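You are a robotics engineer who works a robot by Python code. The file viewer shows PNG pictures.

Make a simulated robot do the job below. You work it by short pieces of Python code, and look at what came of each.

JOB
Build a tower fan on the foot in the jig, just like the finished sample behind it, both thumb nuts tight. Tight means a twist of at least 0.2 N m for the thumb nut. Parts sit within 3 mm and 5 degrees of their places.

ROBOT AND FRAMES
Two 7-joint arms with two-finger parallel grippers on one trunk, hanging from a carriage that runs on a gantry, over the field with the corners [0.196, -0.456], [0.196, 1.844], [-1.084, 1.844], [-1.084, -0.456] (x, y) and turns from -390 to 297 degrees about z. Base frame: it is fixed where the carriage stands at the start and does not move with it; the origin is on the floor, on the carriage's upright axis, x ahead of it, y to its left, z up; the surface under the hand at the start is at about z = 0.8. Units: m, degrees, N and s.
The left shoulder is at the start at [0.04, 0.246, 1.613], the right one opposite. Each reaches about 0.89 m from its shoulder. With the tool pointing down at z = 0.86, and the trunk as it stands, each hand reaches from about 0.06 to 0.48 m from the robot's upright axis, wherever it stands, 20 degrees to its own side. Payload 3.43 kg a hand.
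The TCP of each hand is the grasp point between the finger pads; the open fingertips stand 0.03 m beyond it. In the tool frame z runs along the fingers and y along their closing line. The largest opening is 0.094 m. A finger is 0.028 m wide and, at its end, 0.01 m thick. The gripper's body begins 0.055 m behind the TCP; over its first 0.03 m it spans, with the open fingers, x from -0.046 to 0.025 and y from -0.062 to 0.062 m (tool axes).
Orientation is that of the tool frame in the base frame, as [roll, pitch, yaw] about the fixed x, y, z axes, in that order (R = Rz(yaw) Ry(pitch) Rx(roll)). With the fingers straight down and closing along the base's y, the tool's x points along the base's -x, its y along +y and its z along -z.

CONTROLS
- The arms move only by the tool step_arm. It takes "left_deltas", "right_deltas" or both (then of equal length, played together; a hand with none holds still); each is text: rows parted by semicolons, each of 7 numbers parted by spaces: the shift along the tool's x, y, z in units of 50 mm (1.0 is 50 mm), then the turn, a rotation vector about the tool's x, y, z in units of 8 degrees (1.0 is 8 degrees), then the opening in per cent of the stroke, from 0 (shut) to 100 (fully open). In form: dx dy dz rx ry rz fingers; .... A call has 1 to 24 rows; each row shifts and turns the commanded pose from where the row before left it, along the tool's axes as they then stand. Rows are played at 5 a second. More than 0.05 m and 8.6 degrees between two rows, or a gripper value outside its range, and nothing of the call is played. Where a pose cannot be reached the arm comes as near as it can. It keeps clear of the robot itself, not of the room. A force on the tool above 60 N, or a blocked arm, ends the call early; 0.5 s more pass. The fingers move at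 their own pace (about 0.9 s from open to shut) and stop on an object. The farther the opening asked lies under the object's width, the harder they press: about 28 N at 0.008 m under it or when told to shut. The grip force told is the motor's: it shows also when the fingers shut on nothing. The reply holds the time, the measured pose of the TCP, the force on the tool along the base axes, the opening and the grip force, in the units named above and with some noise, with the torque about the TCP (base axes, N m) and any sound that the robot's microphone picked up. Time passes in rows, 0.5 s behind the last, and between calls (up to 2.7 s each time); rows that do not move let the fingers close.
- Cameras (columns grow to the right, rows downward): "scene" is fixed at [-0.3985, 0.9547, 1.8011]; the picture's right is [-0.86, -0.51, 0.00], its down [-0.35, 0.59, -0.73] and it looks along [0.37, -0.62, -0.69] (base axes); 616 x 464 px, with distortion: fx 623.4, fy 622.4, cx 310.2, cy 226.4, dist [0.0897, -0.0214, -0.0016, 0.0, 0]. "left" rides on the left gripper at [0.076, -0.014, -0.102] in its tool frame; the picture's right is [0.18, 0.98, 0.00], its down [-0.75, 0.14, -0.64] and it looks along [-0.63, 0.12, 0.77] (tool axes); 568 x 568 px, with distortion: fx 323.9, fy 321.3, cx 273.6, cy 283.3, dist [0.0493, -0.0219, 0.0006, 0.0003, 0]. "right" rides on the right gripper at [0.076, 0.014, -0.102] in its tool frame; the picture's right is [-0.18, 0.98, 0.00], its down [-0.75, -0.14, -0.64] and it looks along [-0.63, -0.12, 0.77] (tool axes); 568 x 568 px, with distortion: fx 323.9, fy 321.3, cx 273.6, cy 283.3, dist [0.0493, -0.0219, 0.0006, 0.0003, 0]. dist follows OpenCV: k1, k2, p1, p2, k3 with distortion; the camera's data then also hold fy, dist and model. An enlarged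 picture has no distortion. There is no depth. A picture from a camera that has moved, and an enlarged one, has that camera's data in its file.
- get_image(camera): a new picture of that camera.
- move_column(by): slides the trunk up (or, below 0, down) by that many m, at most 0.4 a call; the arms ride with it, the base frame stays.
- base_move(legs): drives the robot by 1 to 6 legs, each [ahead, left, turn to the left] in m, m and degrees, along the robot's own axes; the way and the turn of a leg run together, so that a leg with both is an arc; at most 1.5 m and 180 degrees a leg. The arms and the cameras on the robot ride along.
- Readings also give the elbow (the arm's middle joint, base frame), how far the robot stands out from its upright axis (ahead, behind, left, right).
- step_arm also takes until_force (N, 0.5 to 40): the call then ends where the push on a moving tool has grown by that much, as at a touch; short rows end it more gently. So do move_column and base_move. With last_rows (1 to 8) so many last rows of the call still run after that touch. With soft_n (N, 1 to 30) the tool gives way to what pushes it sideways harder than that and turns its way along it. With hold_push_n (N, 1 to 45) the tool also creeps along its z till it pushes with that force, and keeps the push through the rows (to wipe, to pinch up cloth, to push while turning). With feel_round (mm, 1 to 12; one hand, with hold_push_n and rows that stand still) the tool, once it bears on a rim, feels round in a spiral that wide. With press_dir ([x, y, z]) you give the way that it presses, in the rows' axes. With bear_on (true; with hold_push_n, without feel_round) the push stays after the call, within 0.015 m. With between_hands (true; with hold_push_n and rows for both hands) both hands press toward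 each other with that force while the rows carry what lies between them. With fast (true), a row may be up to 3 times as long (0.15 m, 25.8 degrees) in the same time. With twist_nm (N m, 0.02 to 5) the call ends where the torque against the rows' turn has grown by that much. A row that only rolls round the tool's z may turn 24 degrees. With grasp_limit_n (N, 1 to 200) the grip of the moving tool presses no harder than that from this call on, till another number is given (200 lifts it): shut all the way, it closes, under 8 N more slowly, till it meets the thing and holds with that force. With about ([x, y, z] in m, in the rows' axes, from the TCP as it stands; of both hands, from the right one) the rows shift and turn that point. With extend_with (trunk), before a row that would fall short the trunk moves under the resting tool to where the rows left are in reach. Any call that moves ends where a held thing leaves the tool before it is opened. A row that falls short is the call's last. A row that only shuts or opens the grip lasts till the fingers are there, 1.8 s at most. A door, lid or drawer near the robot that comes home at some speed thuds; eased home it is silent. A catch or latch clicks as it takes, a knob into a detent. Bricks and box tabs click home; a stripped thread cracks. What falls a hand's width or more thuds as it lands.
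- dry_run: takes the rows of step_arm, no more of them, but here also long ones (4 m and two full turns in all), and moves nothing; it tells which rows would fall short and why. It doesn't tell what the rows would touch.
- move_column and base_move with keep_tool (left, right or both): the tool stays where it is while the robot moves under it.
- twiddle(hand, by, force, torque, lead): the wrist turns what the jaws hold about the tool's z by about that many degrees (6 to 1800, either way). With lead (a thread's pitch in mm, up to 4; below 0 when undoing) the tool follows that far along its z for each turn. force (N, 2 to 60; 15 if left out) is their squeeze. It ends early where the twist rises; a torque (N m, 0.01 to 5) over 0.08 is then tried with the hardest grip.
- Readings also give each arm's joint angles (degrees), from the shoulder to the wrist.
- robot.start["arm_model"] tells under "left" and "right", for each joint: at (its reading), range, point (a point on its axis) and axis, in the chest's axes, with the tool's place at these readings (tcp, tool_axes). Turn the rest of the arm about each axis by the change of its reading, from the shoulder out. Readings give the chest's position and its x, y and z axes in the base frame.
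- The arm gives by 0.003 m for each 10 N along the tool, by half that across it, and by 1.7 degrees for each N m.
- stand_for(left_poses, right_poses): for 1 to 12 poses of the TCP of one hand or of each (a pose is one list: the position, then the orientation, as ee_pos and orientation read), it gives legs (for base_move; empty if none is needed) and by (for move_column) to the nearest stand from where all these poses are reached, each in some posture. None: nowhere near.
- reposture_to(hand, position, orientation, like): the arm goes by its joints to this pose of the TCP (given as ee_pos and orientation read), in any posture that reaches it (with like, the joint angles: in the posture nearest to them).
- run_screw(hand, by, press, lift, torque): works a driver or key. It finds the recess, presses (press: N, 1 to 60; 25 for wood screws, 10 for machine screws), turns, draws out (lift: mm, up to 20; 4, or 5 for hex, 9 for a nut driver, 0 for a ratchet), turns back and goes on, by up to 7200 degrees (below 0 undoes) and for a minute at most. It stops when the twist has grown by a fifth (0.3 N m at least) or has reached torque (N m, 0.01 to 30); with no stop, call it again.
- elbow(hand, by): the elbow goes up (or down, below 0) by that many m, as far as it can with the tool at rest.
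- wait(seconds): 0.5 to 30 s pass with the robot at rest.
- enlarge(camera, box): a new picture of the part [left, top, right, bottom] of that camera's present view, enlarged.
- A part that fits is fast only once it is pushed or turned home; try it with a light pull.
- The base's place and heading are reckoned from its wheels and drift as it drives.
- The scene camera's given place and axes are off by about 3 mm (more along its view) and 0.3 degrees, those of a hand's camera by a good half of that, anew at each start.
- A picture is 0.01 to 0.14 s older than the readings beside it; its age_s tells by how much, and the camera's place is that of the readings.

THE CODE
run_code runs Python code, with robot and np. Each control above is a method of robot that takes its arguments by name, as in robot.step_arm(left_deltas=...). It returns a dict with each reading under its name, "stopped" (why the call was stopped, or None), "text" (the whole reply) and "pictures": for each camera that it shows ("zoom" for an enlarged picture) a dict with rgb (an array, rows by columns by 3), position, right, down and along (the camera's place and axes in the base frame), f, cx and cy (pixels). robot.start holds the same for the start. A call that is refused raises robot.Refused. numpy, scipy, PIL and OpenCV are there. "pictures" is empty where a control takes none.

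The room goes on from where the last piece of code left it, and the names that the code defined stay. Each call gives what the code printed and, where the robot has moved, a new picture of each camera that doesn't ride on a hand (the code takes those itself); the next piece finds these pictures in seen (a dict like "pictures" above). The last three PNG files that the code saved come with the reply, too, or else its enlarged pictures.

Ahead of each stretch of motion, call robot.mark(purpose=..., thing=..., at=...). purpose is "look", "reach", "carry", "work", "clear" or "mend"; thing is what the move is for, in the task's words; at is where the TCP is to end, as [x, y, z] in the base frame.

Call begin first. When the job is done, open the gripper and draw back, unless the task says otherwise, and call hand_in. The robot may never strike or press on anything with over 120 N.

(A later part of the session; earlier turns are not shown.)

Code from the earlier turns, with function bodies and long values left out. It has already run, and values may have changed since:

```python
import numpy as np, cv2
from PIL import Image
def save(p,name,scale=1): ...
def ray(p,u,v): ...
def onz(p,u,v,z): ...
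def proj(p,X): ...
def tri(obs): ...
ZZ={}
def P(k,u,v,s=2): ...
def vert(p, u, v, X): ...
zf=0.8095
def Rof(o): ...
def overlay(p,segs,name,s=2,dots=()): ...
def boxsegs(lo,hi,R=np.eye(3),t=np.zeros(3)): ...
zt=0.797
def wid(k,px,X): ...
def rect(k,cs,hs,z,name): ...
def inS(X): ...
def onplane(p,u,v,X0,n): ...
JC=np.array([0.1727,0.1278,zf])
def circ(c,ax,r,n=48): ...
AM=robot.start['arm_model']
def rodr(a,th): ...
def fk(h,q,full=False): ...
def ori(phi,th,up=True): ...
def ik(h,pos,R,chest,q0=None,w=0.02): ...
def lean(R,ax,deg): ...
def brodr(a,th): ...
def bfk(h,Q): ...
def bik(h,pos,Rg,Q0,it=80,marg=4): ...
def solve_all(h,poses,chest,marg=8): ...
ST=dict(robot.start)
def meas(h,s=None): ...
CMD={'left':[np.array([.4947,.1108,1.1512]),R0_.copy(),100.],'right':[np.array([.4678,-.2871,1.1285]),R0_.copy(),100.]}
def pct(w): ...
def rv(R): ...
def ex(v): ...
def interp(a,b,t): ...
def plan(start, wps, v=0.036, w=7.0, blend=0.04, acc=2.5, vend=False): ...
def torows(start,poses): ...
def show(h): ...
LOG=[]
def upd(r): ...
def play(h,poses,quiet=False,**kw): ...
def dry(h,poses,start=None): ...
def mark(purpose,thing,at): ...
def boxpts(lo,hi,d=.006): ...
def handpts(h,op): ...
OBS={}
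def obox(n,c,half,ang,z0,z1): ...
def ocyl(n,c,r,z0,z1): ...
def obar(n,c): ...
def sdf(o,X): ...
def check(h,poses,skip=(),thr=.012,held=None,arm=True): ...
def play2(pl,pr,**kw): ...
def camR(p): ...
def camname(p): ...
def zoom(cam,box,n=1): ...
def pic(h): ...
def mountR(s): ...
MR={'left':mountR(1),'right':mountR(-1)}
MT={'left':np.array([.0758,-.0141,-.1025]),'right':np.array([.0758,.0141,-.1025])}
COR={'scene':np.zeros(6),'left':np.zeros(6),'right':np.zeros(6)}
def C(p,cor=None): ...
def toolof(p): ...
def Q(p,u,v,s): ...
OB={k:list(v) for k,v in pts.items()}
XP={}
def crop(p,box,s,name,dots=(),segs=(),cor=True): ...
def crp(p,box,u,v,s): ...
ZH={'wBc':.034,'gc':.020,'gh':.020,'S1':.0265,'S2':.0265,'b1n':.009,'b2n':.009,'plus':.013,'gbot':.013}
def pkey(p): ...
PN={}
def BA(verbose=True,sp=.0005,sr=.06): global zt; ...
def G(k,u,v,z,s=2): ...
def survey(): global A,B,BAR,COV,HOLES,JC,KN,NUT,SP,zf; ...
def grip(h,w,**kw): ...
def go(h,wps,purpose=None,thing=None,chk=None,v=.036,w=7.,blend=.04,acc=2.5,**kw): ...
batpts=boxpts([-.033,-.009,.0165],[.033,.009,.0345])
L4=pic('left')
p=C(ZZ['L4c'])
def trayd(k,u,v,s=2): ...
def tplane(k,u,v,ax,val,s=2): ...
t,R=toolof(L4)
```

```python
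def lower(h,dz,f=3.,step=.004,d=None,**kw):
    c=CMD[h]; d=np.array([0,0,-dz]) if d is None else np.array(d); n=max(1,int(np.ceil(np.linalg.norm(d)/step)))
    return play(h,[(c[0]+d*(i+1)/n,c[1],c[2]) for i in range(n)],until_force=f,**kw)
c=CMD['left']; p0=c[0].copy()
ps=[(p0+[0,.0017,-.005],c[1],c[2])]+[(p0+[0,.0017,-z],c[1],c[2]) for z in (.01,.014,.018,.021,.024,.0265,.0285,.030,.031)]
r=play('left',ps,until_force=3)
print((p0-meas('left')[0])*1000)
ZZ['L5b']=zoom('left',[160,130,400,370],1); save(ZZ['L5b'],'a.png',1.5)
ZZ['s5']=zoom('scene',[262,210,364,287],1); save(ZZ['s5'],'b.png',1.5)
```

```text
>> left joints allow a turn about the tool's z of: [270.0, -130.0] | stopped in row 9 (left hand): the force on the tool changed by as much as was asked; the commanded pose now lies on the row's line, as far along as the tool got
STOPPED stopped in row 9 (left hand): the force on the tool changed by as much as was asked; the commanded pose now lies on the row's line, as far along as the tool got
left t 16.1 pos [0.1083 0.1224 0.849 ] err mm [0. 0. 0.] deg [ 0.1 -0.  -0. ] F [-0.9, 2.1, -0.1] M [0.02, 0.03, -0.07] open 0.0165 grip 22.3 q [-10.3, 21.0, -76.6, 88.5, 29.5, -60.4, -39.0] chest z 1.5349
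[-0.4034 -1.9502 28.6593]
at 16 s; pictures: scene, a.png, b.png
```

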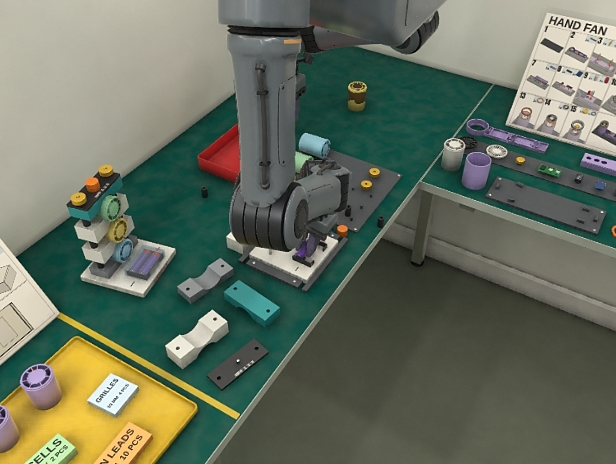

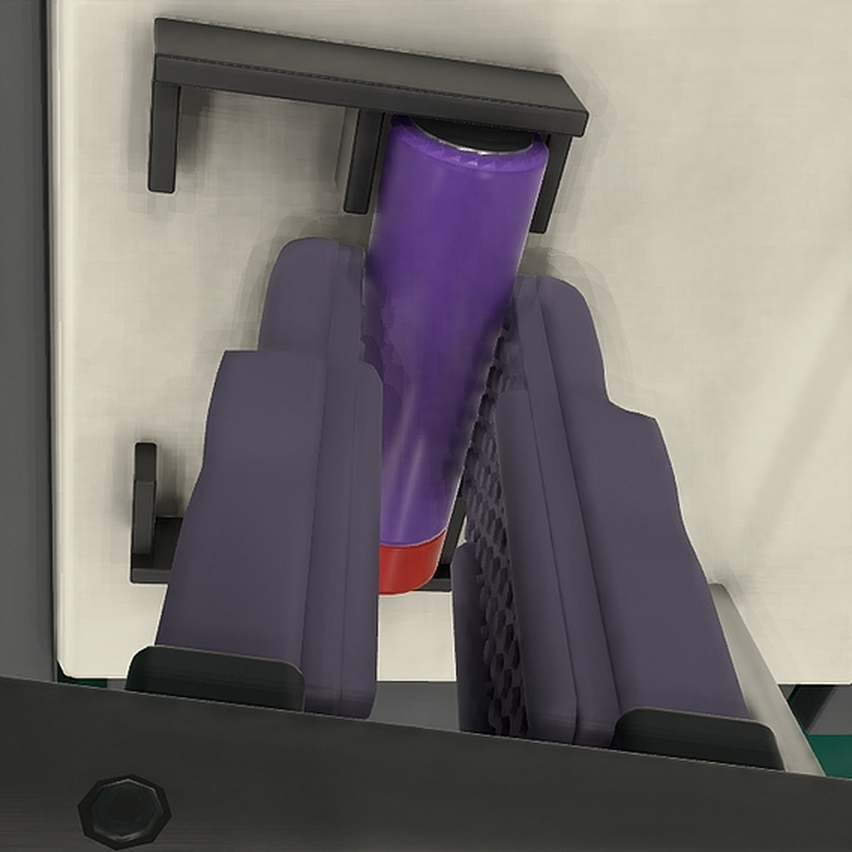

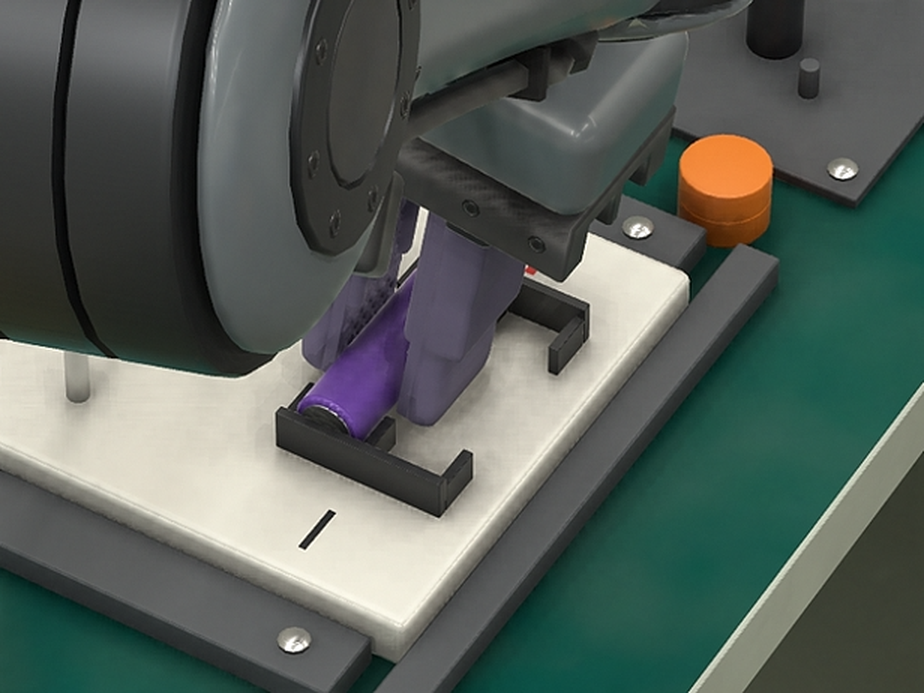

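```python
import re
def play(h,poses,quiet=False,**kw):
    while poses:
        n=len(poses) if len(poses)<=24 else (24 if len(poses)>48 else (len(poses)+1)//2); ch,poses=poses[:n],poses[n:]
        r=robot.step_arm(**{h+'_deltas':torows(CMD[h],ch)},**kw); upd(r)
        if r['stopped']:
            p,R=meas(h); m=re.search(r'row (\d+)',r['stopped']); k=int(m.group(1)) if m else len(ch); L=[tuple(CMD[h])]+ch
            cand=[interp(L[i],L[i+1],t) for i in range(max(0,k-4),min(k,len(ch))) for t in np.linspace(0,1,41)]
            b=min(cand,key=lambda c:np.linalg.norm(c[0]-p)+.1*np.linalg.norm(rv(c[1].T@R))); CMD[h]=[b[0],b[1],L[min(k,len(ch))][2]]; show(h); return r
        CMD[h]=list(ch[-1])
    if not quiet: show(h)
    return r
def upd(r):
    for k,v in r.items():
        if k not in('pictures',): ST[k]=v
    LOG.append(r['text'])
    ext=[l for l in r['text'].split('\n') if not any(l.startswith(x) for x in('time_s','left_','right_','trunk travel','robot x','stands out','chest','left joints allow','right joints allow'))]
    if ext: print('>>',' | '.join(ext))
CMD['left'][0]=p0+[0,.0017,-.029]
def check(h,poses,skip=(),thr=.012,held=None,q0=None,verbose=False):
    worst={}; q=np.array(ST[h+'_joint angles'] if q0 is None else q0,float)[None]; ch=np.array(ST['chest position']); emax=0; lo,hi=np.array(AM[h]['range']).T; mm=(999,0); dq=0
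    for i,(p,R,op) in enumerate(poses):
        d=handpts(h,op); d={k:v@R.T+p for k,v in d.items()}
        if held is not None: d['held']=held@R.T+p
        qo=q; q,e=bik(h,(p-ch)[None],R[None],q,12,1); emax=max(emax,e[0]); J=bfk(h,q)[2][0]+ch; dq=max(dq,np.abs(q-qo).max())
        mg=np.minimum(q[0]-lo,hi-q[0]); mm=min(mm,(mg.min(),int(mg.argmin())+1))
        if verbose: print(i,p,q[0].round(0),e.round(1),J[3].round(2))
        d['forearm']=np.linspace(J[3],J[4],12); d['wr']=np.linspace(J[4],J[5],4); rad={'forearm':.06,'wr':.06}
        for k,X in d.items():
            for n,o in OBS.items():
                if n in skip or np.linalg.norm(o[1]-p)>.45+np.max(o[2]): continue
                m=sdf(o,X).min()-rad.get(k,0)
                if m<thr and m<worst.get((k,n),(9,))[0]: worst[(k,n)]=(m,i)
    print('check',h,len(poses),'rows; ik err',round(emax,1),'margin',round(mm[0]),'j',mm[1],'dq',round(dq),'q end',q[0].round(0),'; near:',', '.join(f'{k}-{n} {m*1000:.0f}@{i}' for (k,n),(m,i) in sorted(worst.items(),key=lambda x:x[1][0])))
    return q[0]
survey()
def U(phi): return np.array([np.cos(np.radians(phi)),np.sin(np.radians(phi)),0])
TH=50
def sadgrasp(H,tipz,a=.008):
    d=H[0]-H[1]; phi=np.degrees(np.arctan2(d[1],d[0])); p=H[1]-a*U(phi); p[2]=tipz+.030; return p,phi
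gp,gphi=sadgrasp(HOLES['grey'],zt+.003); print(gp,gphi)
c=CMD['left']; c0=[c[0],c[1],pct(.026)]
pl=plan(c0,[(c[0]+[-.006,0,.05],None,pct(.026),.03),([.085,.27,.93],ori(125,0),pct(.04),.06),([.19,.35,.93],ori(200,20),pct(.06),.06),(gp+[0,0,.055],ori(gphi,TH),pct(.062))])
q=check('left',pl,thr=.02,verbose=True); print(dry('left',pl))
p2=plan(pl[-1],[(gp,None,None)]); q=check('left',p2,q0=q,skip=['grey'],thr=.03)
top=np.array([.1752,.168+.008,1.07])
p3=plan(p2[-1],[(gp+[0,0,.06],None,None),(top+[.05,.13,0],ori(-90,TH),None),(top,None,None)]); q=check('left',p3,q0=q,skip=['grey'],thr=.03)
p4=plan(p3[-1],[(top-[0,0,.225],None,None)]); q=check('left',p4,q0=q,skip=['grey'],thr=.02)
```

```text
rods [0.1753 0.0753 0.8115] [0.175  0.168  0.8115] top 1.0221557647443769
grey [0.2387 0.2566 0.8185] [0.2602 0.346  0.8185] 76.45 0.0919
teal [0.0838 0.3118 0.8225] [0.1747 0.2977 0.8225] -8.84 0.092
whiteA [0.1557 0.3881 0.8325] [0.1732 0.4784 0.8325] 79.03 0.092
whiteB [0.2546 0.0869 0.8325] [0.2547 0.179  0.8325] 89.97 0.0921
plate [0.06   0.3878 0.8045] [0.0816 0.4773 0.8045] 76.39 0.092
{'S1': array([0.4305, 0.0751, 0.825 ]), 'S2': array([0.3475, 0.0663, 0.825 ]), 'S3': array([0.2733, 0.0104, 0.825 ]), 'S4': array([ 0.1953, -0.0064,  0.825 ]), 'S5': array([ 0.0955, -0.0443,  0.828 ]), 'S6': array([ 0.013 , -0.0523,  0.825 ])}
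{'blue': array([ 0.2893, -0.2149,  0.827 ]), 'green': array([ 0.2899, -0.1293,  0.827 ]), 'yellow': array([ 0.2904, -0.0434,  0.827 ])}
[0.0764 0.0179 0.8165] {'nut2': array([ 0.1088, -0.2093,  0.8175]), 'nut1': array([ 0.1036, -0.1544,  0.8175])}
cover [ 0.1854 -0.1383  0.8225]
holder [0.1006 0.1219 0.8235] [-0.0746  0.0002  0.012 ] [[0.124  0.0866 0.8235]
 [0.0772 0.0863 0.8235]
 [0.0768 0.1571 0.8235]
 [0.1241 0.1574 0.8235]]
[0.2621 0.3538 0.8315] -103.55163153159155
0 [0.107  0.1221 0.8557] [-10.  21. -77.  90.  30. -62. -40.] [0.] [-0.01  0.42  1.21]
1 [0.1045 0.1227 0.877 ] [ -9.  23. -80.  95.  34. -65. -41.] [0.] [-0.01  0.43  1.21]
2 [0.0998 0.1408 0.9022] [-10.  27. -80. 102.  38. -68. -41.] [0.] [-0.01  0.45  1.22]
3 [0.0965 0.1692 0.9086] [-15.  30. -73. 106.  35. -68. -37.] [0.] [-0.03  0.47  1.24]
4 [0.0933 0.1976 0.9147] [-22.  33. -64. 109.  29. -67. -32.] [0.] [-0.06  0.49  1.25]
5 [0.0901 0.2259 0.9206] [-30.  34. -53. 113.  22. -67. -26.] [0.] [-0.09  0.49  1.27]
6 [0.0892 0.2503 0.9255] [-37.  33. -41. 115.  13. -66. -20.] [0.] [-0.12  0.49  1.28]
7 [0.0921 0.2685 0.9287] [-43.  28. -30. 116.   5. -67. -16.] [0.] [-0.15  0.47  1.29]
8 [0.0989 0.2803 0.9299] [-45.  22. -22. 116.  -1. -70. -14.] [0.] [-0.17  0.44  1.29]
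9 [0.1082 0.2877 0.93  ] [-45.  17. -16. 116.  -4. -73. -12.] [0.] [-0.17  0.41  1.28]
10 [0.1176 0.2948 0.93  ] [-45.  11. -10. 115.  -6. -76. -11.] [0.] [-0.17  0.38  1.28]
11 [0.127 0.302 0.93 ] [-43.   6.  -6. 114.  -6. -79. -11.] [0.] [-0.17  0.36  1.27]
12 [0.1365 0.3092 0.93  ] [-41.   2.  -3. 113.  -5. -82. -10.] [0.] [-0.16  0.34  1.26]
13 [0.1459 0.3164 0.93  ] [-39.  -1.   0. 112.  -4. -85.  -9.] [0.] [-0.15  0.32  1.25]
14 [0.1553 0.3236 0.93  ] [-36.  -3.   3. 111.  -2. -88.  -7.] [0.] [-0.14  0.31  1.24]
15 [0.1647 0.3308 0.93  ] [-34.  -5.   6. 109.  -0. -91.  -5.] [0.] [-0.12  0.3   1.24]
16 [0.1742 0.3379 0.93  ] [-31.  -6.   8. 107.   2. -93.  -3.] [0.] [-0.11  0.29  1.23]
17 [0.1835 0.3442 0.9293] [-28.  -8.  10. 105.   4. -96.  -2.] [0.] [-0.09  0.29  1.22]
18 [0.1925 0.3484 0.927 ] [-25.  -9.  14. 103.   6. -98.  -1.] [0.] [-0.07  0.28  1.22]
19 [0.2009 0.3505 0.9233] [ -21.  -11.   18.  100.    8. -100.   -0.] [0.] [-0.05  0.27  1.21]
20 [0.2088 0.351  0.9186] [ -17.  -13.   23.   96.   10. -102.   -1.] [0.] [-0.03  0.26  1.21]
21 [0.2167 0.3514 0.9139] [ -13.  -15.   27.   92.   12. -104.   -0.] [0.] [-0.01  0.25  1.21]
22 [0.2246 0.3518 0.9091] [  -9.  -15.   32.   88.   14. -106.   -0.] [0.] [0.01 0.25 1.2 ]
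23 [0.2325 0.3522 0.9043] [  -5.  -16.   36.   84.   16. -107.    0.] [0.] [0.03 0.25 1.2 ]
24 [0.2404 0.3526 0.8996] [  -2.  -16.   41.   80.   18. -108.    1.] [0.] [0.05 0.25 1.2 ]
25 [0.2483 0.3531 0.8948] [   2.  -15.   45.   76.   20. -108.    2.] [0.] [0.07 0.26 1.2 ]
26 [0.2558 0.3534 0.8903] [   5.  -15.   50.   72.   22. -109.    3.] [0.] [0.09 0.26 1.2 ]
27 [0.2605 0.3537 0.8874] [   7.  -14.   53.   69.   23. -109.    3.] [0.] [0.1  0.27 1.21]
28 [0.2621 0.3538 0.8865] [   8.  -14.   53.   68.   24. -108.    3.] [0.] [0.1  0.27 1.21]
check left 29 rows; ik err 0.0 margin 6 j 6 dq 12 q end [   8.  -14.   53.   68.   24. -108.    3.] ; near: tip-foot 11@0, tip-jig 16@0
left hand would fall short: row 11, 12, 13, 14, 15 (row 11: the arm would meet the robot's body; short by 0.007 m and 5.0 degrees; another posture of the arm reaches the last pose; with extend_with the robot looks for a place from which the rows are in reach)
check left 4 rows; ik err 0.0 margin 8 j 6 dq 8 q end [ 13.  -8.  60.  49.  21. -97.   2.] ; near: tip-table 3@3, rail-samplefoot 16@3, fing-table 17@3, fing-samplefoot 19@3, body-samplefoot 27@3, tip-teal 29@3, back-samplefoot 30@3
check left 13 rows; ik err 108.7 margin 1 j 2 dq 30 q end [ -37.  -22.    4.  126.   61. -114.    8.] ; near: tip-table 10@0, fing-samplefoot 23@0, rail-samplefoot 23@0, fing-table 24@0, tip-teal 30@0
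check left 9 rows; ik err 81.8 margin 1 j 2 dq 63 q end [ 36. -21. 125.  63.  76. -51. -79.] ; near: tip-foot 4@8, tip-jig 9@8, cam-rodL 11@6, fing-whiteB 11@8, tip-whiteB 16@8, tip-table 17@8, fing-foot 18@8
at 16 s; pictures: scene
```

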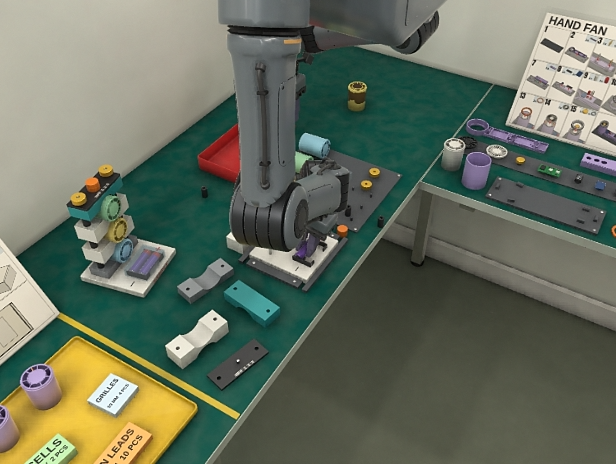

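```python
rng=np.random.default_rng(0)
def sols(h,p,R,n=400,marg=2,ch=None,pr=True,nb=9):
    ch=np.array(ST['chest position']) if ch is None else np.array(ch); lo,hi=np.array(AM[h]['range']).T
    Q0=rng.uniform(lo,hi,(n,7)); Q0[:,3]=rng.uniform(20,120,n); Q0[:,0]=rng.uniform(-50,80,n)
    Q,e=bik(h,np.tile(np.array(p)-ch,(n,1)),np.tile(R,(n,1,1)),Q0,90,marg); Q=Q[e<.5]
    if not len(Q): print('  none'); return Q
    E=bfk(h,Q)[2][:,3]+ch; mg=np.minimum(Q-lo,hi-Q).min(1); keep=[]
    for i in np.argsort(-mg):
        if all(np.abs(Q[i]-Q[j]).max()>22 for j in keep): keep.append(i)
    if pr:
        for i in keep[:nb]: print('  ',Q[i].round(0),'m',mg[i].round(0),'elbow',E[i].round(2))
    return Q[keep]
for nm,p,R in [('grey',gp,ori(gphi,TH)),('wA',*[(x,ori(y,TH)) for x,y in [sadgrasp(HOLES['whiteA'],zt+.012)]][0]),('wB',[.2547,.187,.84],ori(-90,TH)),('top',top,ori(-90,TH)),('mid',top-[0,0,.11],ori(-90,TH)),('bot',top-[0,0,.225],ori(-90,TH))]:
    print(nm); sols('left',p,R)
```

```text
grey
   [ 12.   3.  67.  33. -57. -88.  71.] m 26.0 elbow [0.12 0.37 1.21]
   [ 25.  32. -73.  32. -58.  37. 147.] m 25.0 elbow [0.18 0.48 1.26]
   [ 23.  -0.  65.  29.  61. -85. -36.] m 23.0 elbow [0.19 0.35 1.23]
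   [  40.   37. -129.   51.    8.   47. -154.] m 18.0 elbow [0.21 0.51 1.3 ]
   [ 12.  -6.  70.  46. -33. -96.  48.] m 17.0 elbow [0.12 0.32 1.2 ]
   [ 16.  -6.  59.  45.  38. -95. -13.] m 17.0 elbow [0.15 0.31 1.21]
   [ 12.  -9.  66.  51. -10. -97.  28.] m 14.0 elbow [0.12 0.3  1.21]
   [ 13.  -9.  62.  51.  12. -97.   9.] m 14.0 elbow [0.13 0.3  1.21]
   [ 29.  38. -93.  45. -36.  44. 169.] m 3.0 elbow [0.18 0.51 1.28]
wA
   [ 20.  42. -86.  29. -50.  56. 145.] m 27.0 elbow [0.14 0.53 1.28]
   [ 17.  14.  67.  23.  55. -93. -40.] m 21.0 elbow [0.14 0.44 1.23]
   [  7.  15.  80.  26. -53. -95.  56.] m 20.0 elbow [0.09 0.45 1.22]
   [  29.   47. -129.   44.   21.   57. -153.] m 18.0 elbow [0.14 0.56 1.31]
   [  10.    7.   65.   40.   33. -101.  -19.] m 14.0 elbow [0.11 0.39 1.21]
   [  17.   36. -134.   15.   59.   61. -118.] m 13.0 elbow [0.1  0.51 1.25]
   [   8.    5.   78.   44.  -20. -102.   25.] m 13.0 elbow [0.09 0.39 1.21]
   [   9.    5.   70.   46.   11. -102.   -0.] m 13.0 elbow [0.1  0.38 1.2 ]
   [ 23.  48. -98.  42. -28.  57. 166.] m 6.0 elbow [0.13 0.56 1.3 ]
wB
   [  37.   33. -122.   69.    9.   20. -146.] m 25.0 elbow [0.21 0.49 1.29]
   [ -3.  18. -21.  58. -59.  -7. 148.] m 24.0 elbow [0.05 0.42 1.21]
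   [ -5.   8.   1.  55. -68. -24. 134.] m 16.0 elbow [0.04 0.37 1.2 ]
   [ -3. -10.  40.  52. -72. -58. 110.] m 12.0 elbow [0.05 0.28 1.2 ]
   [ 43. -12. 136.  53.  71. -35. -75.] m 11.0 elbow [0.25 0.27 1.28]
   [  27.   36.  -98.   69.   -9.   20. -162.] m 10.0 elbow [0.17 0.5  1.27]
   [  3.  27. -44.  63. -46.   6. 163.] m 9.0 elbow [0.08 0.46 1.23]
   [  45.   25. -144.   67.   28.   16. -129.] m 3.0 elbow [0.24 0.45 1.3 ]
   [ 35. -21. 108.  52.  72. -58. -58.] m 2.0 elbow [0.22 0.23 1.26]
top
   [  45.   64. -114.  127.   -7.   -8. -155.] m 17.0 elbow [0.15 0.62 1.4 ]
   [  24.   66.  -89.  127.  -16.   -8. -158.] m 14.0 elbow [0.11 0.62 1.38]
   [  62.   58. -136.  127.    5.   -8. -151.] m 11.0 elbow [0.2  0.6  1.42]
   [   1.   63.  -61.  127.  -28.   -9. -162.] m 10.0 elbow [0.06 0.61 1.36]
   [ -16.   56.  -39.  126.  -40.  -11. -166.] m 6.0 elbow [0.01 0.59 1.33]
   [ 162.  126.  145.  126.  -42.  -12. -167.] m 2.0 elbow [-0.    0.59  1.32]
mid
   [  44.   49. -126.  106.    8.    1. -154.] m 18.0 elbow [0.19 0.56 1.35]
   [-28.  16.  -4.  99. -71. -23. 160.] m 12.0 elbow [-0.09  0.42  1.23]
   [  26.   54. -100.  106.   -7.    1. -162.] m 10.0 elbow [0.13 0.58 1.33]
   [  10.   54.  -78.  105.  -18.   -0. -169.] m 3.0 elbow [0.08 0.58 1.31]
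bot
   [-17.  18. -17.  70. -57. -10. 145.] m 27.0 elbow [-0.03  0.42  1.21]
   [  33.   35. -125.   77.   14.   12. -150.] m 22.0 elbow [0.18 0.5  1.28]
   [-19.   4.   6.  66. -68. -27. 131.] m 16.0 elbow [-0.04  0.35  1.21]
   [-10.  29. -40.  74. -43.   2. 160.] m 12.0 elbow [0.01 0.47 1.23]
   [  22.   39. -102.   78.   -1.   13. -164.] m 8.0 elbow [0.14 0.52 1.27]
   [-15. -12.  35.  63. -76. -52. 114.] m 8.0 elbow [-0.02  0.27  1.2 ]
   [ 41. -16. 138.  64.  74. -40. -87.] m 7.0 elbow [0.24 0.25 1.27]
at 16 s; pictures: none, as the robot has not moved
```

```python
for wps in [
 [(c[0]+[-.006,0,.05],None,pct(.026),.03),([.07,.27,.93],ori(60,8),pct(.04),.06),([.15,.33,.94],ori(-20,30),pct(.06),.06),(gp+[0,0,.055],ori(gphi,TH),pct(.062))],
 [(c[0]+[-.006,0,.05],None,pct(.026),.03),([.06,.27,.93],lean(ori(60,0),[1,0,0],-20),pct(.04),.06),([.15,.33,.94],lean(ori(-20,0),[1,0,0],-45),pct(.06),.06),(gp+[0,0,.055],ori(gphi,TH),pct(.062))],
 ]:
    pl=plan(c0,wps); q=check('left',pl,thr=.02); print(dry('left',pl))
    p2=plan(pl[-1],[(gp,None,None)]); q=check('left',p2,q0=q,skip=['grey'],thr=.0)
    p3=plan(p2[-1],[(gp+[0,0,.06],None,None),(top+[.05,.13,0],ori(-90,TH),None),(top,None,None)]); q=check('left',p3,q0=q,skip=['grey'],thr=.0)
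    p4=plan(p3[-1],[(top-[0,0,.225],None,None)]); q=check('left',p4,q0=q,skip=['grey'],thr=.0)
check('left',pl,verbose=True)
```

```text
check left 33 rows; ik err 0.0 margin 1 j 3 dq 8 q end [  55.   42. -146.   69.   18.   40. -146.] ; near: tip-foot 11@0, tip-jig 16@0
every row is in reach
check left 4 rows; ik err 0.0 margin 2 j 3 dq 8 q end [  42.   35. -138.   50.   20.   46. -143.] ; near: 
check left 13 rows; ik err 0.0 margin 1 j 3 dq 11 q end [  66.   56. -141.  127.    8.   -8. -149.] ; near: 
check left 9 rows; ik err 0.0 margin 6 j 3 dq 8 q end [  38.   32. -134.   77.   22.   11. -144.] ; near: 
check left 32 rows; ik err 0.0 margin 1 j 7 dq 13 q end [  42.   49. -113.   69.  -16.   40. -171.] ; near: tip-foot 11@0, tip-jig 16@0
every row is in reach
check left 4 rows; ik err 0.0 margin 1 j 7 dq 7 q end [  36.   39. -113.   51.  -13.   47. -171.] ; near: 
check left 13 rows; ik err 0.0 margin 1 j 7 dq 11 q end [  42.   64. -110.  127.   -8.   -8. -155.] ; near: 
check left 9 rows; ik err 0.0 margin 13 j 7 dq 8 q end [  26.   38. -111.   78.    4.   13. -159.] ; near: 
0 [0.107  0.1221 0.8558] [-10.  21. -77.  90.  30. -62. -40.] [0.] [-0.01  0.42  1.21]
1 [0.1043 0.1227 0.8771] [ -9.  23. -80.  95.  34. -65. -41.] [0.] [-0.01  0.43  1.21]
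2 [0.0967 0.1408 0.9021] [-10.  29. -80. 103.  32. -65. -43.] [0.] [-0.01  0.46  1.23]
3 [0.0884 0.1697 0.9087] [-15.  36. -73. 108.  19. -59. -41.] [0.] [-0.03  0.5   1.25]
4 [0.0803 0.1985 0.9148] [-18.  43. -67. 112.   7. -53. -38.] [0.] [-0.03  0.54  1.28]
5 [0.0722 0.2272 0.9209] [-19.  50. -64. 114.  -3. -46. -35.] [0.] [-0.03  0.57  1.3 ]
6 [0.0672 0.2519 0.9261] [-19.  55. -63. 115.  -8. -39. -36.] [0.] [-0.02  0.59  1.33]
7 [0.0673 0.269  0.9296] [-18.  59. -64. 115.  -9. -33. -40.] [0.] [-0.01  0.6   1.34]
8 [0.0724 0.2782 0.9314] [-17.  61. -64. 115.  -9. -29. -45.] [0.] [-0.    0.61  1.35]
9 [0.0799 0.2833 0.9322] [-16.  63. -65. 114.  -8. -25. -52.] [0.] [0.   0.61 1.36]
10 [0.0875 0.2883 0.9331] [-15.  64. -65. 113.  -8. -21. -58.] [0.] [0.01 0.62 1.36]
11 [0.095  0.2933 0.9339] [-14.  65. -66. 112.  -8. -17. -63.] [0.] [0.01 0.62 1.37]
12 [0.1026 0.2984 0.9347] [-13.  66. -66. 111.  -9. -13. -69.] [0.] [0.01 0.62 1.37]
13 [0.1101 0.3034 0.9356] [-11.  66. -66. 110. -10.  -8. -75.] [0.] [0.02 0.62 1.37]
14 [0.1176 0.3084 0.9364] [-10.  67. -66. 108. -11.  -4. -81.] [0.] [0.02 0.63 1.38]
15 [0.1252 0.3134 0.9372] [ -8.  67. -67. 107. -12.  -0. -87.] [0.] [0.03 0.63 1.38]
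16 [0.1327 0.3185 0.9381] [ -6.  68. -67. 105. -14.   4. -92.] [0.] [0.03 0.63 1.38]
17 [0.1403 0.3234 0.9388] [ -4.  68. -68. 103. -16.   8. -98.] [0.] [0.04 0.63 1.38]
18 [0.1484 0.3277 0.9382] [  -2.   67.  -68.  101.  -19.   11. -105.] [0.] [0.05 0.63 1.38]
19 [0.1573 0.3311 0.9359] [   1.   66.  -69.   99.  -21.   14. -111.] [0.] [0.05 0.62 1.37]
20 [0.1667 0.3336 0.932 ] [   3.   65.  -70.   96.  -23.   16. -118.] [0.] [0.06 0.62 1.37]
21 [0.1765 0.3356 0.9273] [   6.   64.  -71.   93.  -25.   18. -125.] [0.] [0.07 0.62 1.36]
22 [0.1863 0.3377 0.9227] [   8.   63.  -72.   91.  -26.   20. -132.] [0.] [0.07 0.61 1.36]
23 [0.1961 0.3398 0.918 ] [  11.   61.  -74.   88.  -28.   22. -139.] [0.] [0.08 0.61 1.35]
24 [0.2059 0.3418 0.9133] [  14.   60.  -75.   85.  -30.   24. -146.] [0.] [0.09 0.6  1.35]
25 [0.2156 0.3439 0.9086] [  17.   58.  -77.   82.  -32.   26. -153.] [0.] [0.1  0.6  1.34]
26 [0.2254 0.346  0.904 ] [  19.   57.  -79.   79.  -33.   28. -160.] [0.] [0.12 0.59 1.34]
27 [0.2352 0.3481 0.8993] [  22.   55.  -82.   75.  -34.   30. -167.] [0.] [0.13 0.58 1.33]
28 [0.245  0.3501 0.8946] [  29.   53.  -91.   73.  -31.   33. -171.] [0.] [0.15 0.58 1.34]
29 [0.2543 0.3521 0.8902] [  37.   52. -104.   71.  -23.   37. -171.] [0.] [0.17 0.57 1.34]
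30 [0.2601 0.3534 0.8874] [  41.   50. -111.   70.  -18.   39. -171.] [0.] [0.19 0.57 1.35]
31 [0.2621 0.3538 0.8865] [  42.   49. -113.   69.  -16.   40. -171.] [0.] [0.19 0.56 1.35]
check left 32 rows; ik err 0.0 margin 1 j 7 dq 13 q end [  42.   49. -113.   69.  -16.   40. -171.] ; near: tip-foot 11@0
at 16 s; pictures: scene
```

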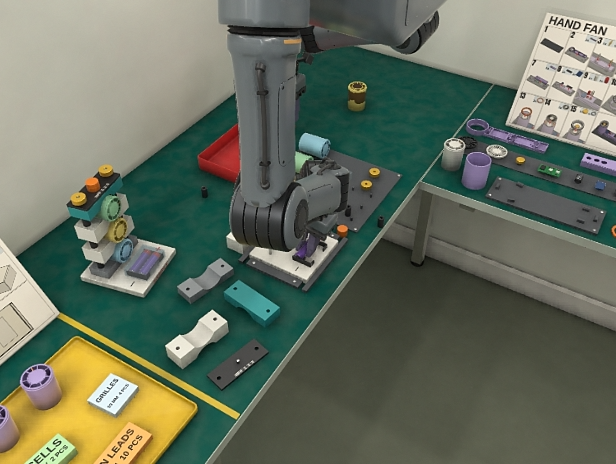

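```python
def mixR(a,b,t): return a@ex(rv(a.T@b)*t)
best=None
for t in (.4,.55,.7):
    wps=[(c[0]+[-.006,0,.05],None,pct(.026),.03),([.07,.27,.93],mixR(ori(60,8),lean(ori(60,0),[1,0,0],-20),t),pct(.04),.06),([.15,.33,.94],mixR(ori(-20,30),lean(ori(-20,0),[1,0,0],-45),t),pct(.06),.06),(gp+[0,0,.055],ori(gphi,TH),pct(.062))]
    pl=plan(c0,wps,w=8.); q=check('left',pl,thr=.02)
    sc_=abs(q[2]+130)
    if best is None or sc_<best[0]: best=(sc_,pl)
pl=best[1]; txt=dry('left',pl); print(txt)
if 'every row' in txt:
    mark('clear','first battery',c[0]+[-.006,0,.05]); grip('left',.026)
    play('left',pl[:3],quiet=True) if False else None
    mark('reach','grey saddle',gp); play('left',pl)
    L6=pic('left'); save(L6,'a.png',2)
```

```text
check left 29 rows; ik err 0.0 margin 1 j 7 dq 11 q end [  42.   49. -113.   69.  -16.   40. -171.] ; near: tip-foot 11@0, tip-jig 16@0
check left 29 rows; ik err 0.0 margin 1 j 7 dq 17 q end [  42.   49. -113.   69.  -16.   40. -171.] ; near: tip-foot 11@0, tip-jig 16@0
check left 29 rows; ik err 0.0 margin 1 j 7 dq 16 q end [  42.   49. -113.   69.  -16.   40. -171.] ; near: tip-foot 11@0, tip-jig 16@0
every row is in reach
left t 17.0 pos [0.1079 0.1214 0.8489] err mm [ 0.  -0.7  0.2] deg [-0. -0. -0.] F [-0.1, -0.6, -0.2] M [0.02, 0.03, -0.01] open 0.0256 grip 0.0 q [-10.2, 20.9, -76.6, 88.4, 29.4, -60.5, -39.1] chest z 1.5349
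left t 24.2 pos [0.2614 0.3543 0.8861] err mm [-0.7  0.5 -0.4] deg [-0.04  0.27 -0.06] F [1.2, 0.0, -0.1] M [0.01, -0.03, -0.03] open 0.0616 grip 0.0 q [40.1, 49.4, -109.7, 68.2, -20.0, 39.6, -173.6] chest z 1.5358
at 24 s; pictures: scene, a.png
```

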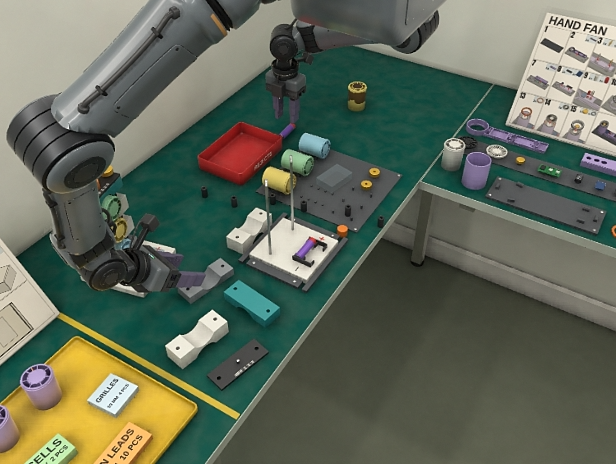

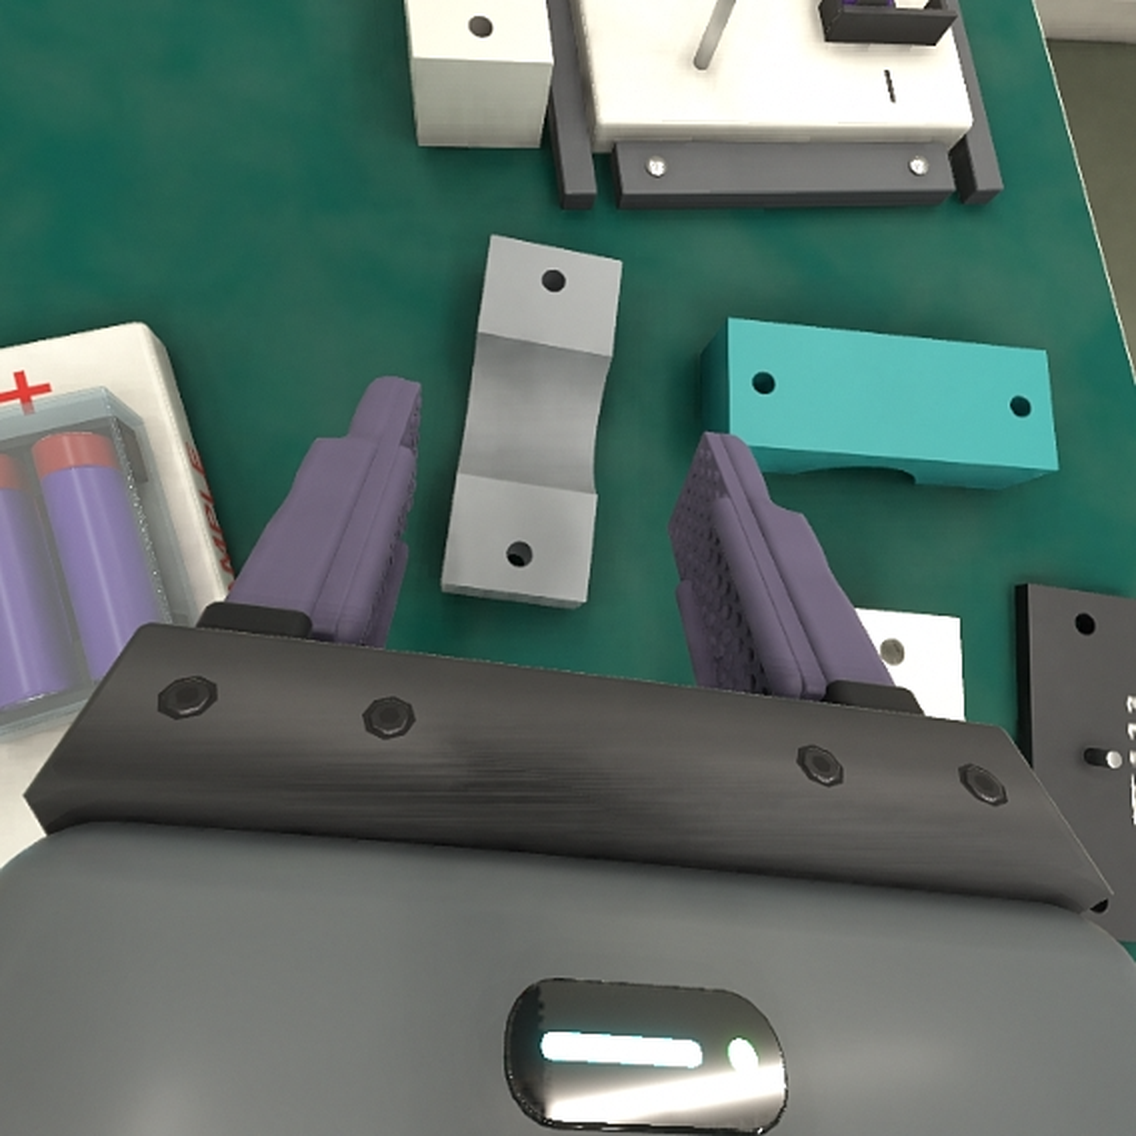

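```python
from scipy.ndimage import map_coordinates, gaussian_filter
from scipy.optimize import minimize
def fitcirc(p,X,r,ax=(0,0,1),search=.003,uv=None,arc=None,rs=(.92,1.08),sign=0):
    q=C(p); X=np.array(X,float)
    if uv is not None:
        o,d=ray(q,*uv); X=o+d*((X-o)@d)
    c=proj(q,X)[0]; E=proj(q,circ(X,ax,r,72))[:-1]-c; T=np.roll(E,-1,0)-np.roll(E,1,0); N=np.c_[T[:,1],-T[:,0]]; N/=np.linalg.norm(N,axis=1)[:,None]; N*=np.sign((N*E).sum(1))[:,None]
    if arc is not None: m=arc(E); E=E[m]; N=N[m]
    rp=np.linalg.norm(E,axis=1).max(); sp=search/r*rp; img=p['rgb'].astype(float)
    def score(x,im,h):
        Pp=c+x[:2]+E*x[2]; a=Pp+N*h; b=Pp-N*h
        g=np.stack([map_coordinates(im[k],[a[:,1],a[:,0]],order=1,mode='nearest')-map_coordinates(im[k],[b[:,1],b[:,0]],order=1,mode='nearest') for k in range(3)],1)
        v=np.linalg.norm(g,axis=1) if sign==0 else np.maximum(0,sign*g.sum(1))
        return np.sqrt(v+1).mean()
    s1=max(.7,rp/12); im1=[gaussian_filter(img[...,k],s1) for k in range(3)]; g=np.arange(-sp,sp+.01,s1*1.2)
    x=max((np.array([a,b,1.]) for a in g for b in g),key=lambda x:score(x,im1,s1))
    im2=[gaussian_filter(img[...,k],.7) for k in range(3)]
    for im,h in((im1,s1),(im2,.8)):
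        x=minimize(lambda x:-score(x,im,h)+100*max(0,rs[0]-x[2],x[2]-rs[1]),x,method='Nelder-Mead',options=dict(initial_simplex=x+np.r_[np.zeros((1,3)),np.diag([h,h,h/rp])],xatol=.01,fatol=1e-4)).x
    FITS.append((p,c+x[:2],c+x[:2]+E*x[2],rp)); return (p,*(c+x[:2])),r*x[2]
FITS=[]
def sheet(name='a.png',size=190):
    tiles=[]
    for p,c,E,rp in FITS:
        s=size/(rp*4); M=np.array([[s,0,size/2-s*c[0]],[0,s,size/2-s*c[1]]]); im=cv2.warpAffine(p['rgb'],M,(size,size),flags=cv2.INTER_CUBIC)
        for e in E[::3]: cv2.circle(im,tuple(int(v) for v in np.round((M@np.r_[e,1])*16)),12,(255,0,0),-1,cv2.LINE_AA,4)
        tiles.append(im)
    n=min(6,len(tiles)); tiles+=[tiles[0]*0]*(-len(tiles)%n); Image.fromarray(np.vstack([np.hstack(tiles[i:i+n]) for i in range(0,len(tiles),n)])).save(name); FITS.clear()
def zat(h,X,half=48,n=1):
    p=pic(h); u,v=proj(C(p),X)[0]; Hh,Ww=p['rgb'].shape[:2]; hv=half*Hh/Ww
    u=np.clip(u,half,Ww-half); v=np.clip(v,hv,Hh-hv); return zoom(h,[u-half,v-hv,u+half,v+hv],n)
for nm,n,i,k,uv in [('gh','grey',0,'grey',(553,229)),('gh2','grey',1,'grey',(175,481)),('th1','teal',0,'grey',(1053,725)),('th2','teal',1,'grey',(693,479)),('wAh1','whiteA',0,'plate',(593,152)),('ph1','plate',0,'plate',(1038,469)),('wBh2','whiteB',1,'white',(641,684))]:
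    X=HOLES[n][i]; a,ra=fitcirc(ZZ[k],X,.004,search=.001); b,rb=fitcirc(zat('left',X),X,.004)
    OB[nm]=[a]+OB.get(nm,[0])[1:]+[b]; ZH[nm]=X[2]-zt; print(nm,round(ra*2000,2),round(rb*2000,2))
sheet()
OB['scr1'].append(P(L6,656,167)); OB['scr2']=[P('jig',619,829),P(L6,919,165)]; OB['gc'].append(P(L6,491,235)); OB['plus'].append(P(L6,24,392))
BA(False); print(PN[pkey(L6)]*1000,[XP[k] for k in('gh','gh2','th1','th2')])
```

```text
gh 7.77 7.71
gh2 7.71 7.79
th1 7.77 7.73
th2 7.74 7.72
wAh1 7.72 7.74
ph1 7.89 7.88
wBh2 7.7 7.62
scene [ 0.37 -0.96  7.68] [ 0.236  0.012 -0.154] +- [2.  1.8 2.1]
left [-1.68 -1.27  0.1 ] [-0.13   0.034  0.043] +- [0.3 0.4 0.8]
right [1.24 1.17 1.03] [-0.001  0.008 -0.001] +- [0.5 0.6 1. ]
finger [13.4484 29.5828  0.7178] table 0.7991 +- 0.0009 odo [-0.3417 -0.2335] cost 57.4
[-0.2868  0.8964  0.1633  0.4826  0.2464 -0.4217] [array([0.2394, 0.2554, 0.8186]), array([0.2608, 0.345 , 0.8189]), array([0.0845, 0.3106, 0.8228]), array([0.1753, 0.2966, 0.8229])]
at 24 s; pictures: a.png
```

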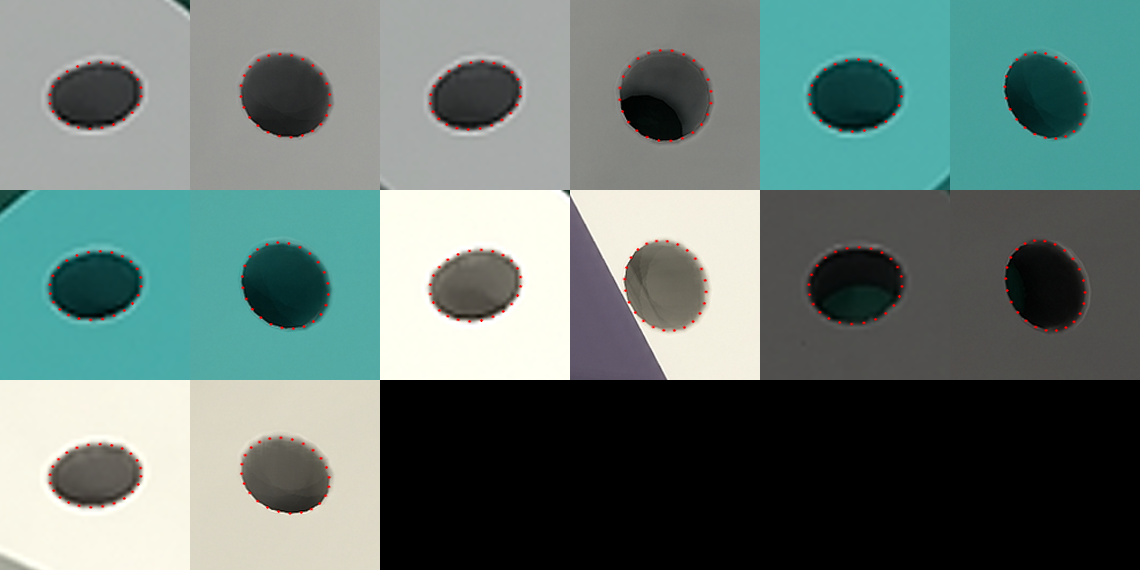

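```python
import io,contextlib
def quiet(f,*a,**k):
    with contextlib.redirect_stdout(io.StringIO()): return f(*a,**k)
quiet(survey); zb=zt+.009
e=G('R2b',428,107,zb); a=G('R2b',437.5,136,zb); b=G('R2b',579,752,zb); d2=(a-b)/np.linalg.norm(b-a); b2=e-d2*.0325; a2=np.degrees(np.arctan2(d2[1],d2[0])); print(b2,a2)
g2=np.r_[b2[:2],.8348]
go('right',[(g2,ori(a2,0),pct(.03))],'reach','second battery',v=.02,acc=2,quiet=True)
grip('right',.008); del OBS['bat2']
ZZ['R3b']=zoom('right',[170,120,390,340],2); save(ZZ['R3b'],'a.png',1.6)
slot1=JC+[-.0745+.011,0,.009]; slot2=JC+[-.0745-.011,0,.009]
obox('batIn',slot1,[.009,.033],0,zf,zf+.018)
HB=np.array([0,0,.0265]); Rb2=lean(ori(-90,0),[0,1,0],-23); hov=slot2+[0,0,.034]-Rb2@HB
pr=plan(CMD['right'],[(g2+[0,0,.09],None,None,.05),([.14,-.1,.93],lean(ori(-90,0),[0,1,0],-10),None,.08),(hov+[-.005,-.04,.025],Rb2,None),(hov,Rb2,None)])
q=check('right',pr,held=batpts,thr=.03); print(dry('right',pr))
q=check('right',[(slot2+[0,0,.003]-Rb2@HB,Rb2,pct(.022))],thr=.02,q0=q)
```

```text
[ 0.403  -0.2566  0.8081] -87.89824419715077
right t 27.3 pos [ 0.4021 -0.2574  0.8347] err mm [-0.9 -0.8 -0.1] deg [-0.   0.  -0.2] F [0.3, 0.3, 0.0] M [-0.02, 0.0, -0.01] open 0.0168 grip 25.4 q [5.6, 14.2, -1.5, 58.2, -29.9, -60.4, -65.3] chest z 1.5358
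check right 20 rows; ik err 0.0 margin 20 j 5 dq 16 q end [-21.   3. -77.  76.  62. -40. -68.] ; near: held-table 8@0, tip-table 13@0, held-batIn 20@19, tip-batIn 25@19, held-tray 26@0
every row is in reach
check right 1 rows; ik err 0.0 margin 24 j 2 dq 7 q end [-20.   1. -75.  68.  56. -38. -62.] ; near: tip-batIn -2@0, tip-foot 1@0, tip-jig 6@0, tip-table 14@0, fing-batIn 19@0
at 27 s; pictures: scene, a.png
```

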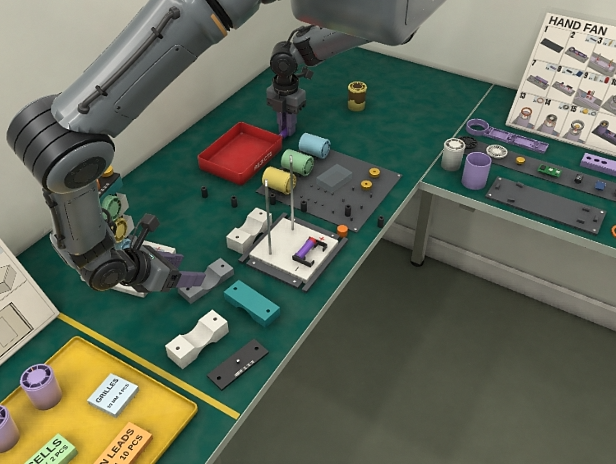

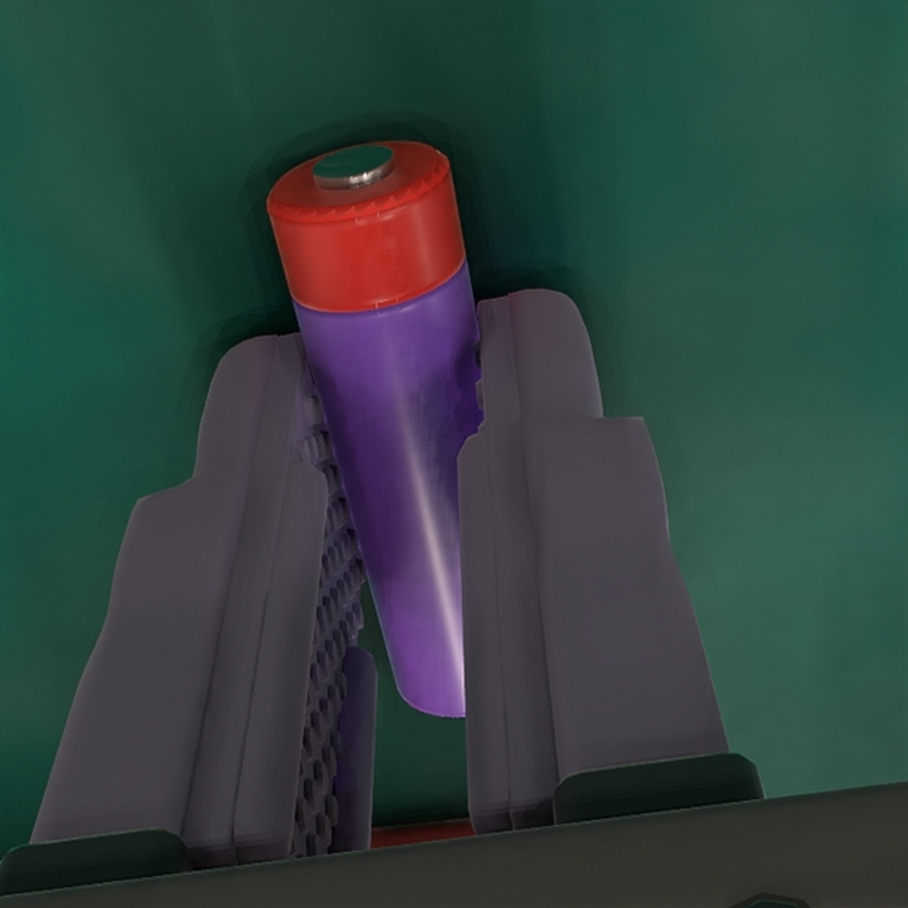

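```python
mark('carry','second battery',slot2-Rb2@HB); play('right',pr)
R4=pic('right'); save(R4,'a.png',2)
ZZ['R4c']=zoom('right',[170,20,390,240],2); save(ZZ['R4c'],'b.png',2)
ZZ['s6']=zoom('scene',[262,200,364,277],2); save(ZZ['s6'],'c.png',2)
```

```text
right t 31.8 pos [0.0808 0.1212 0.878 ] err mm [ 1.2 -0.1 -1.5] deg [-0.1 -0.2 -0.2] F [-0.2, -0.5, -0.6] M [-0.01, -0.02, -0.05] open 0.0168 grip 25.1 q [-22.2, 1.9, -75.4, 75.4, 61.6, -38.9, -69.2] chest z 1.5357
at 32 s; pictures: scene, a.png, b.png, c.png
```

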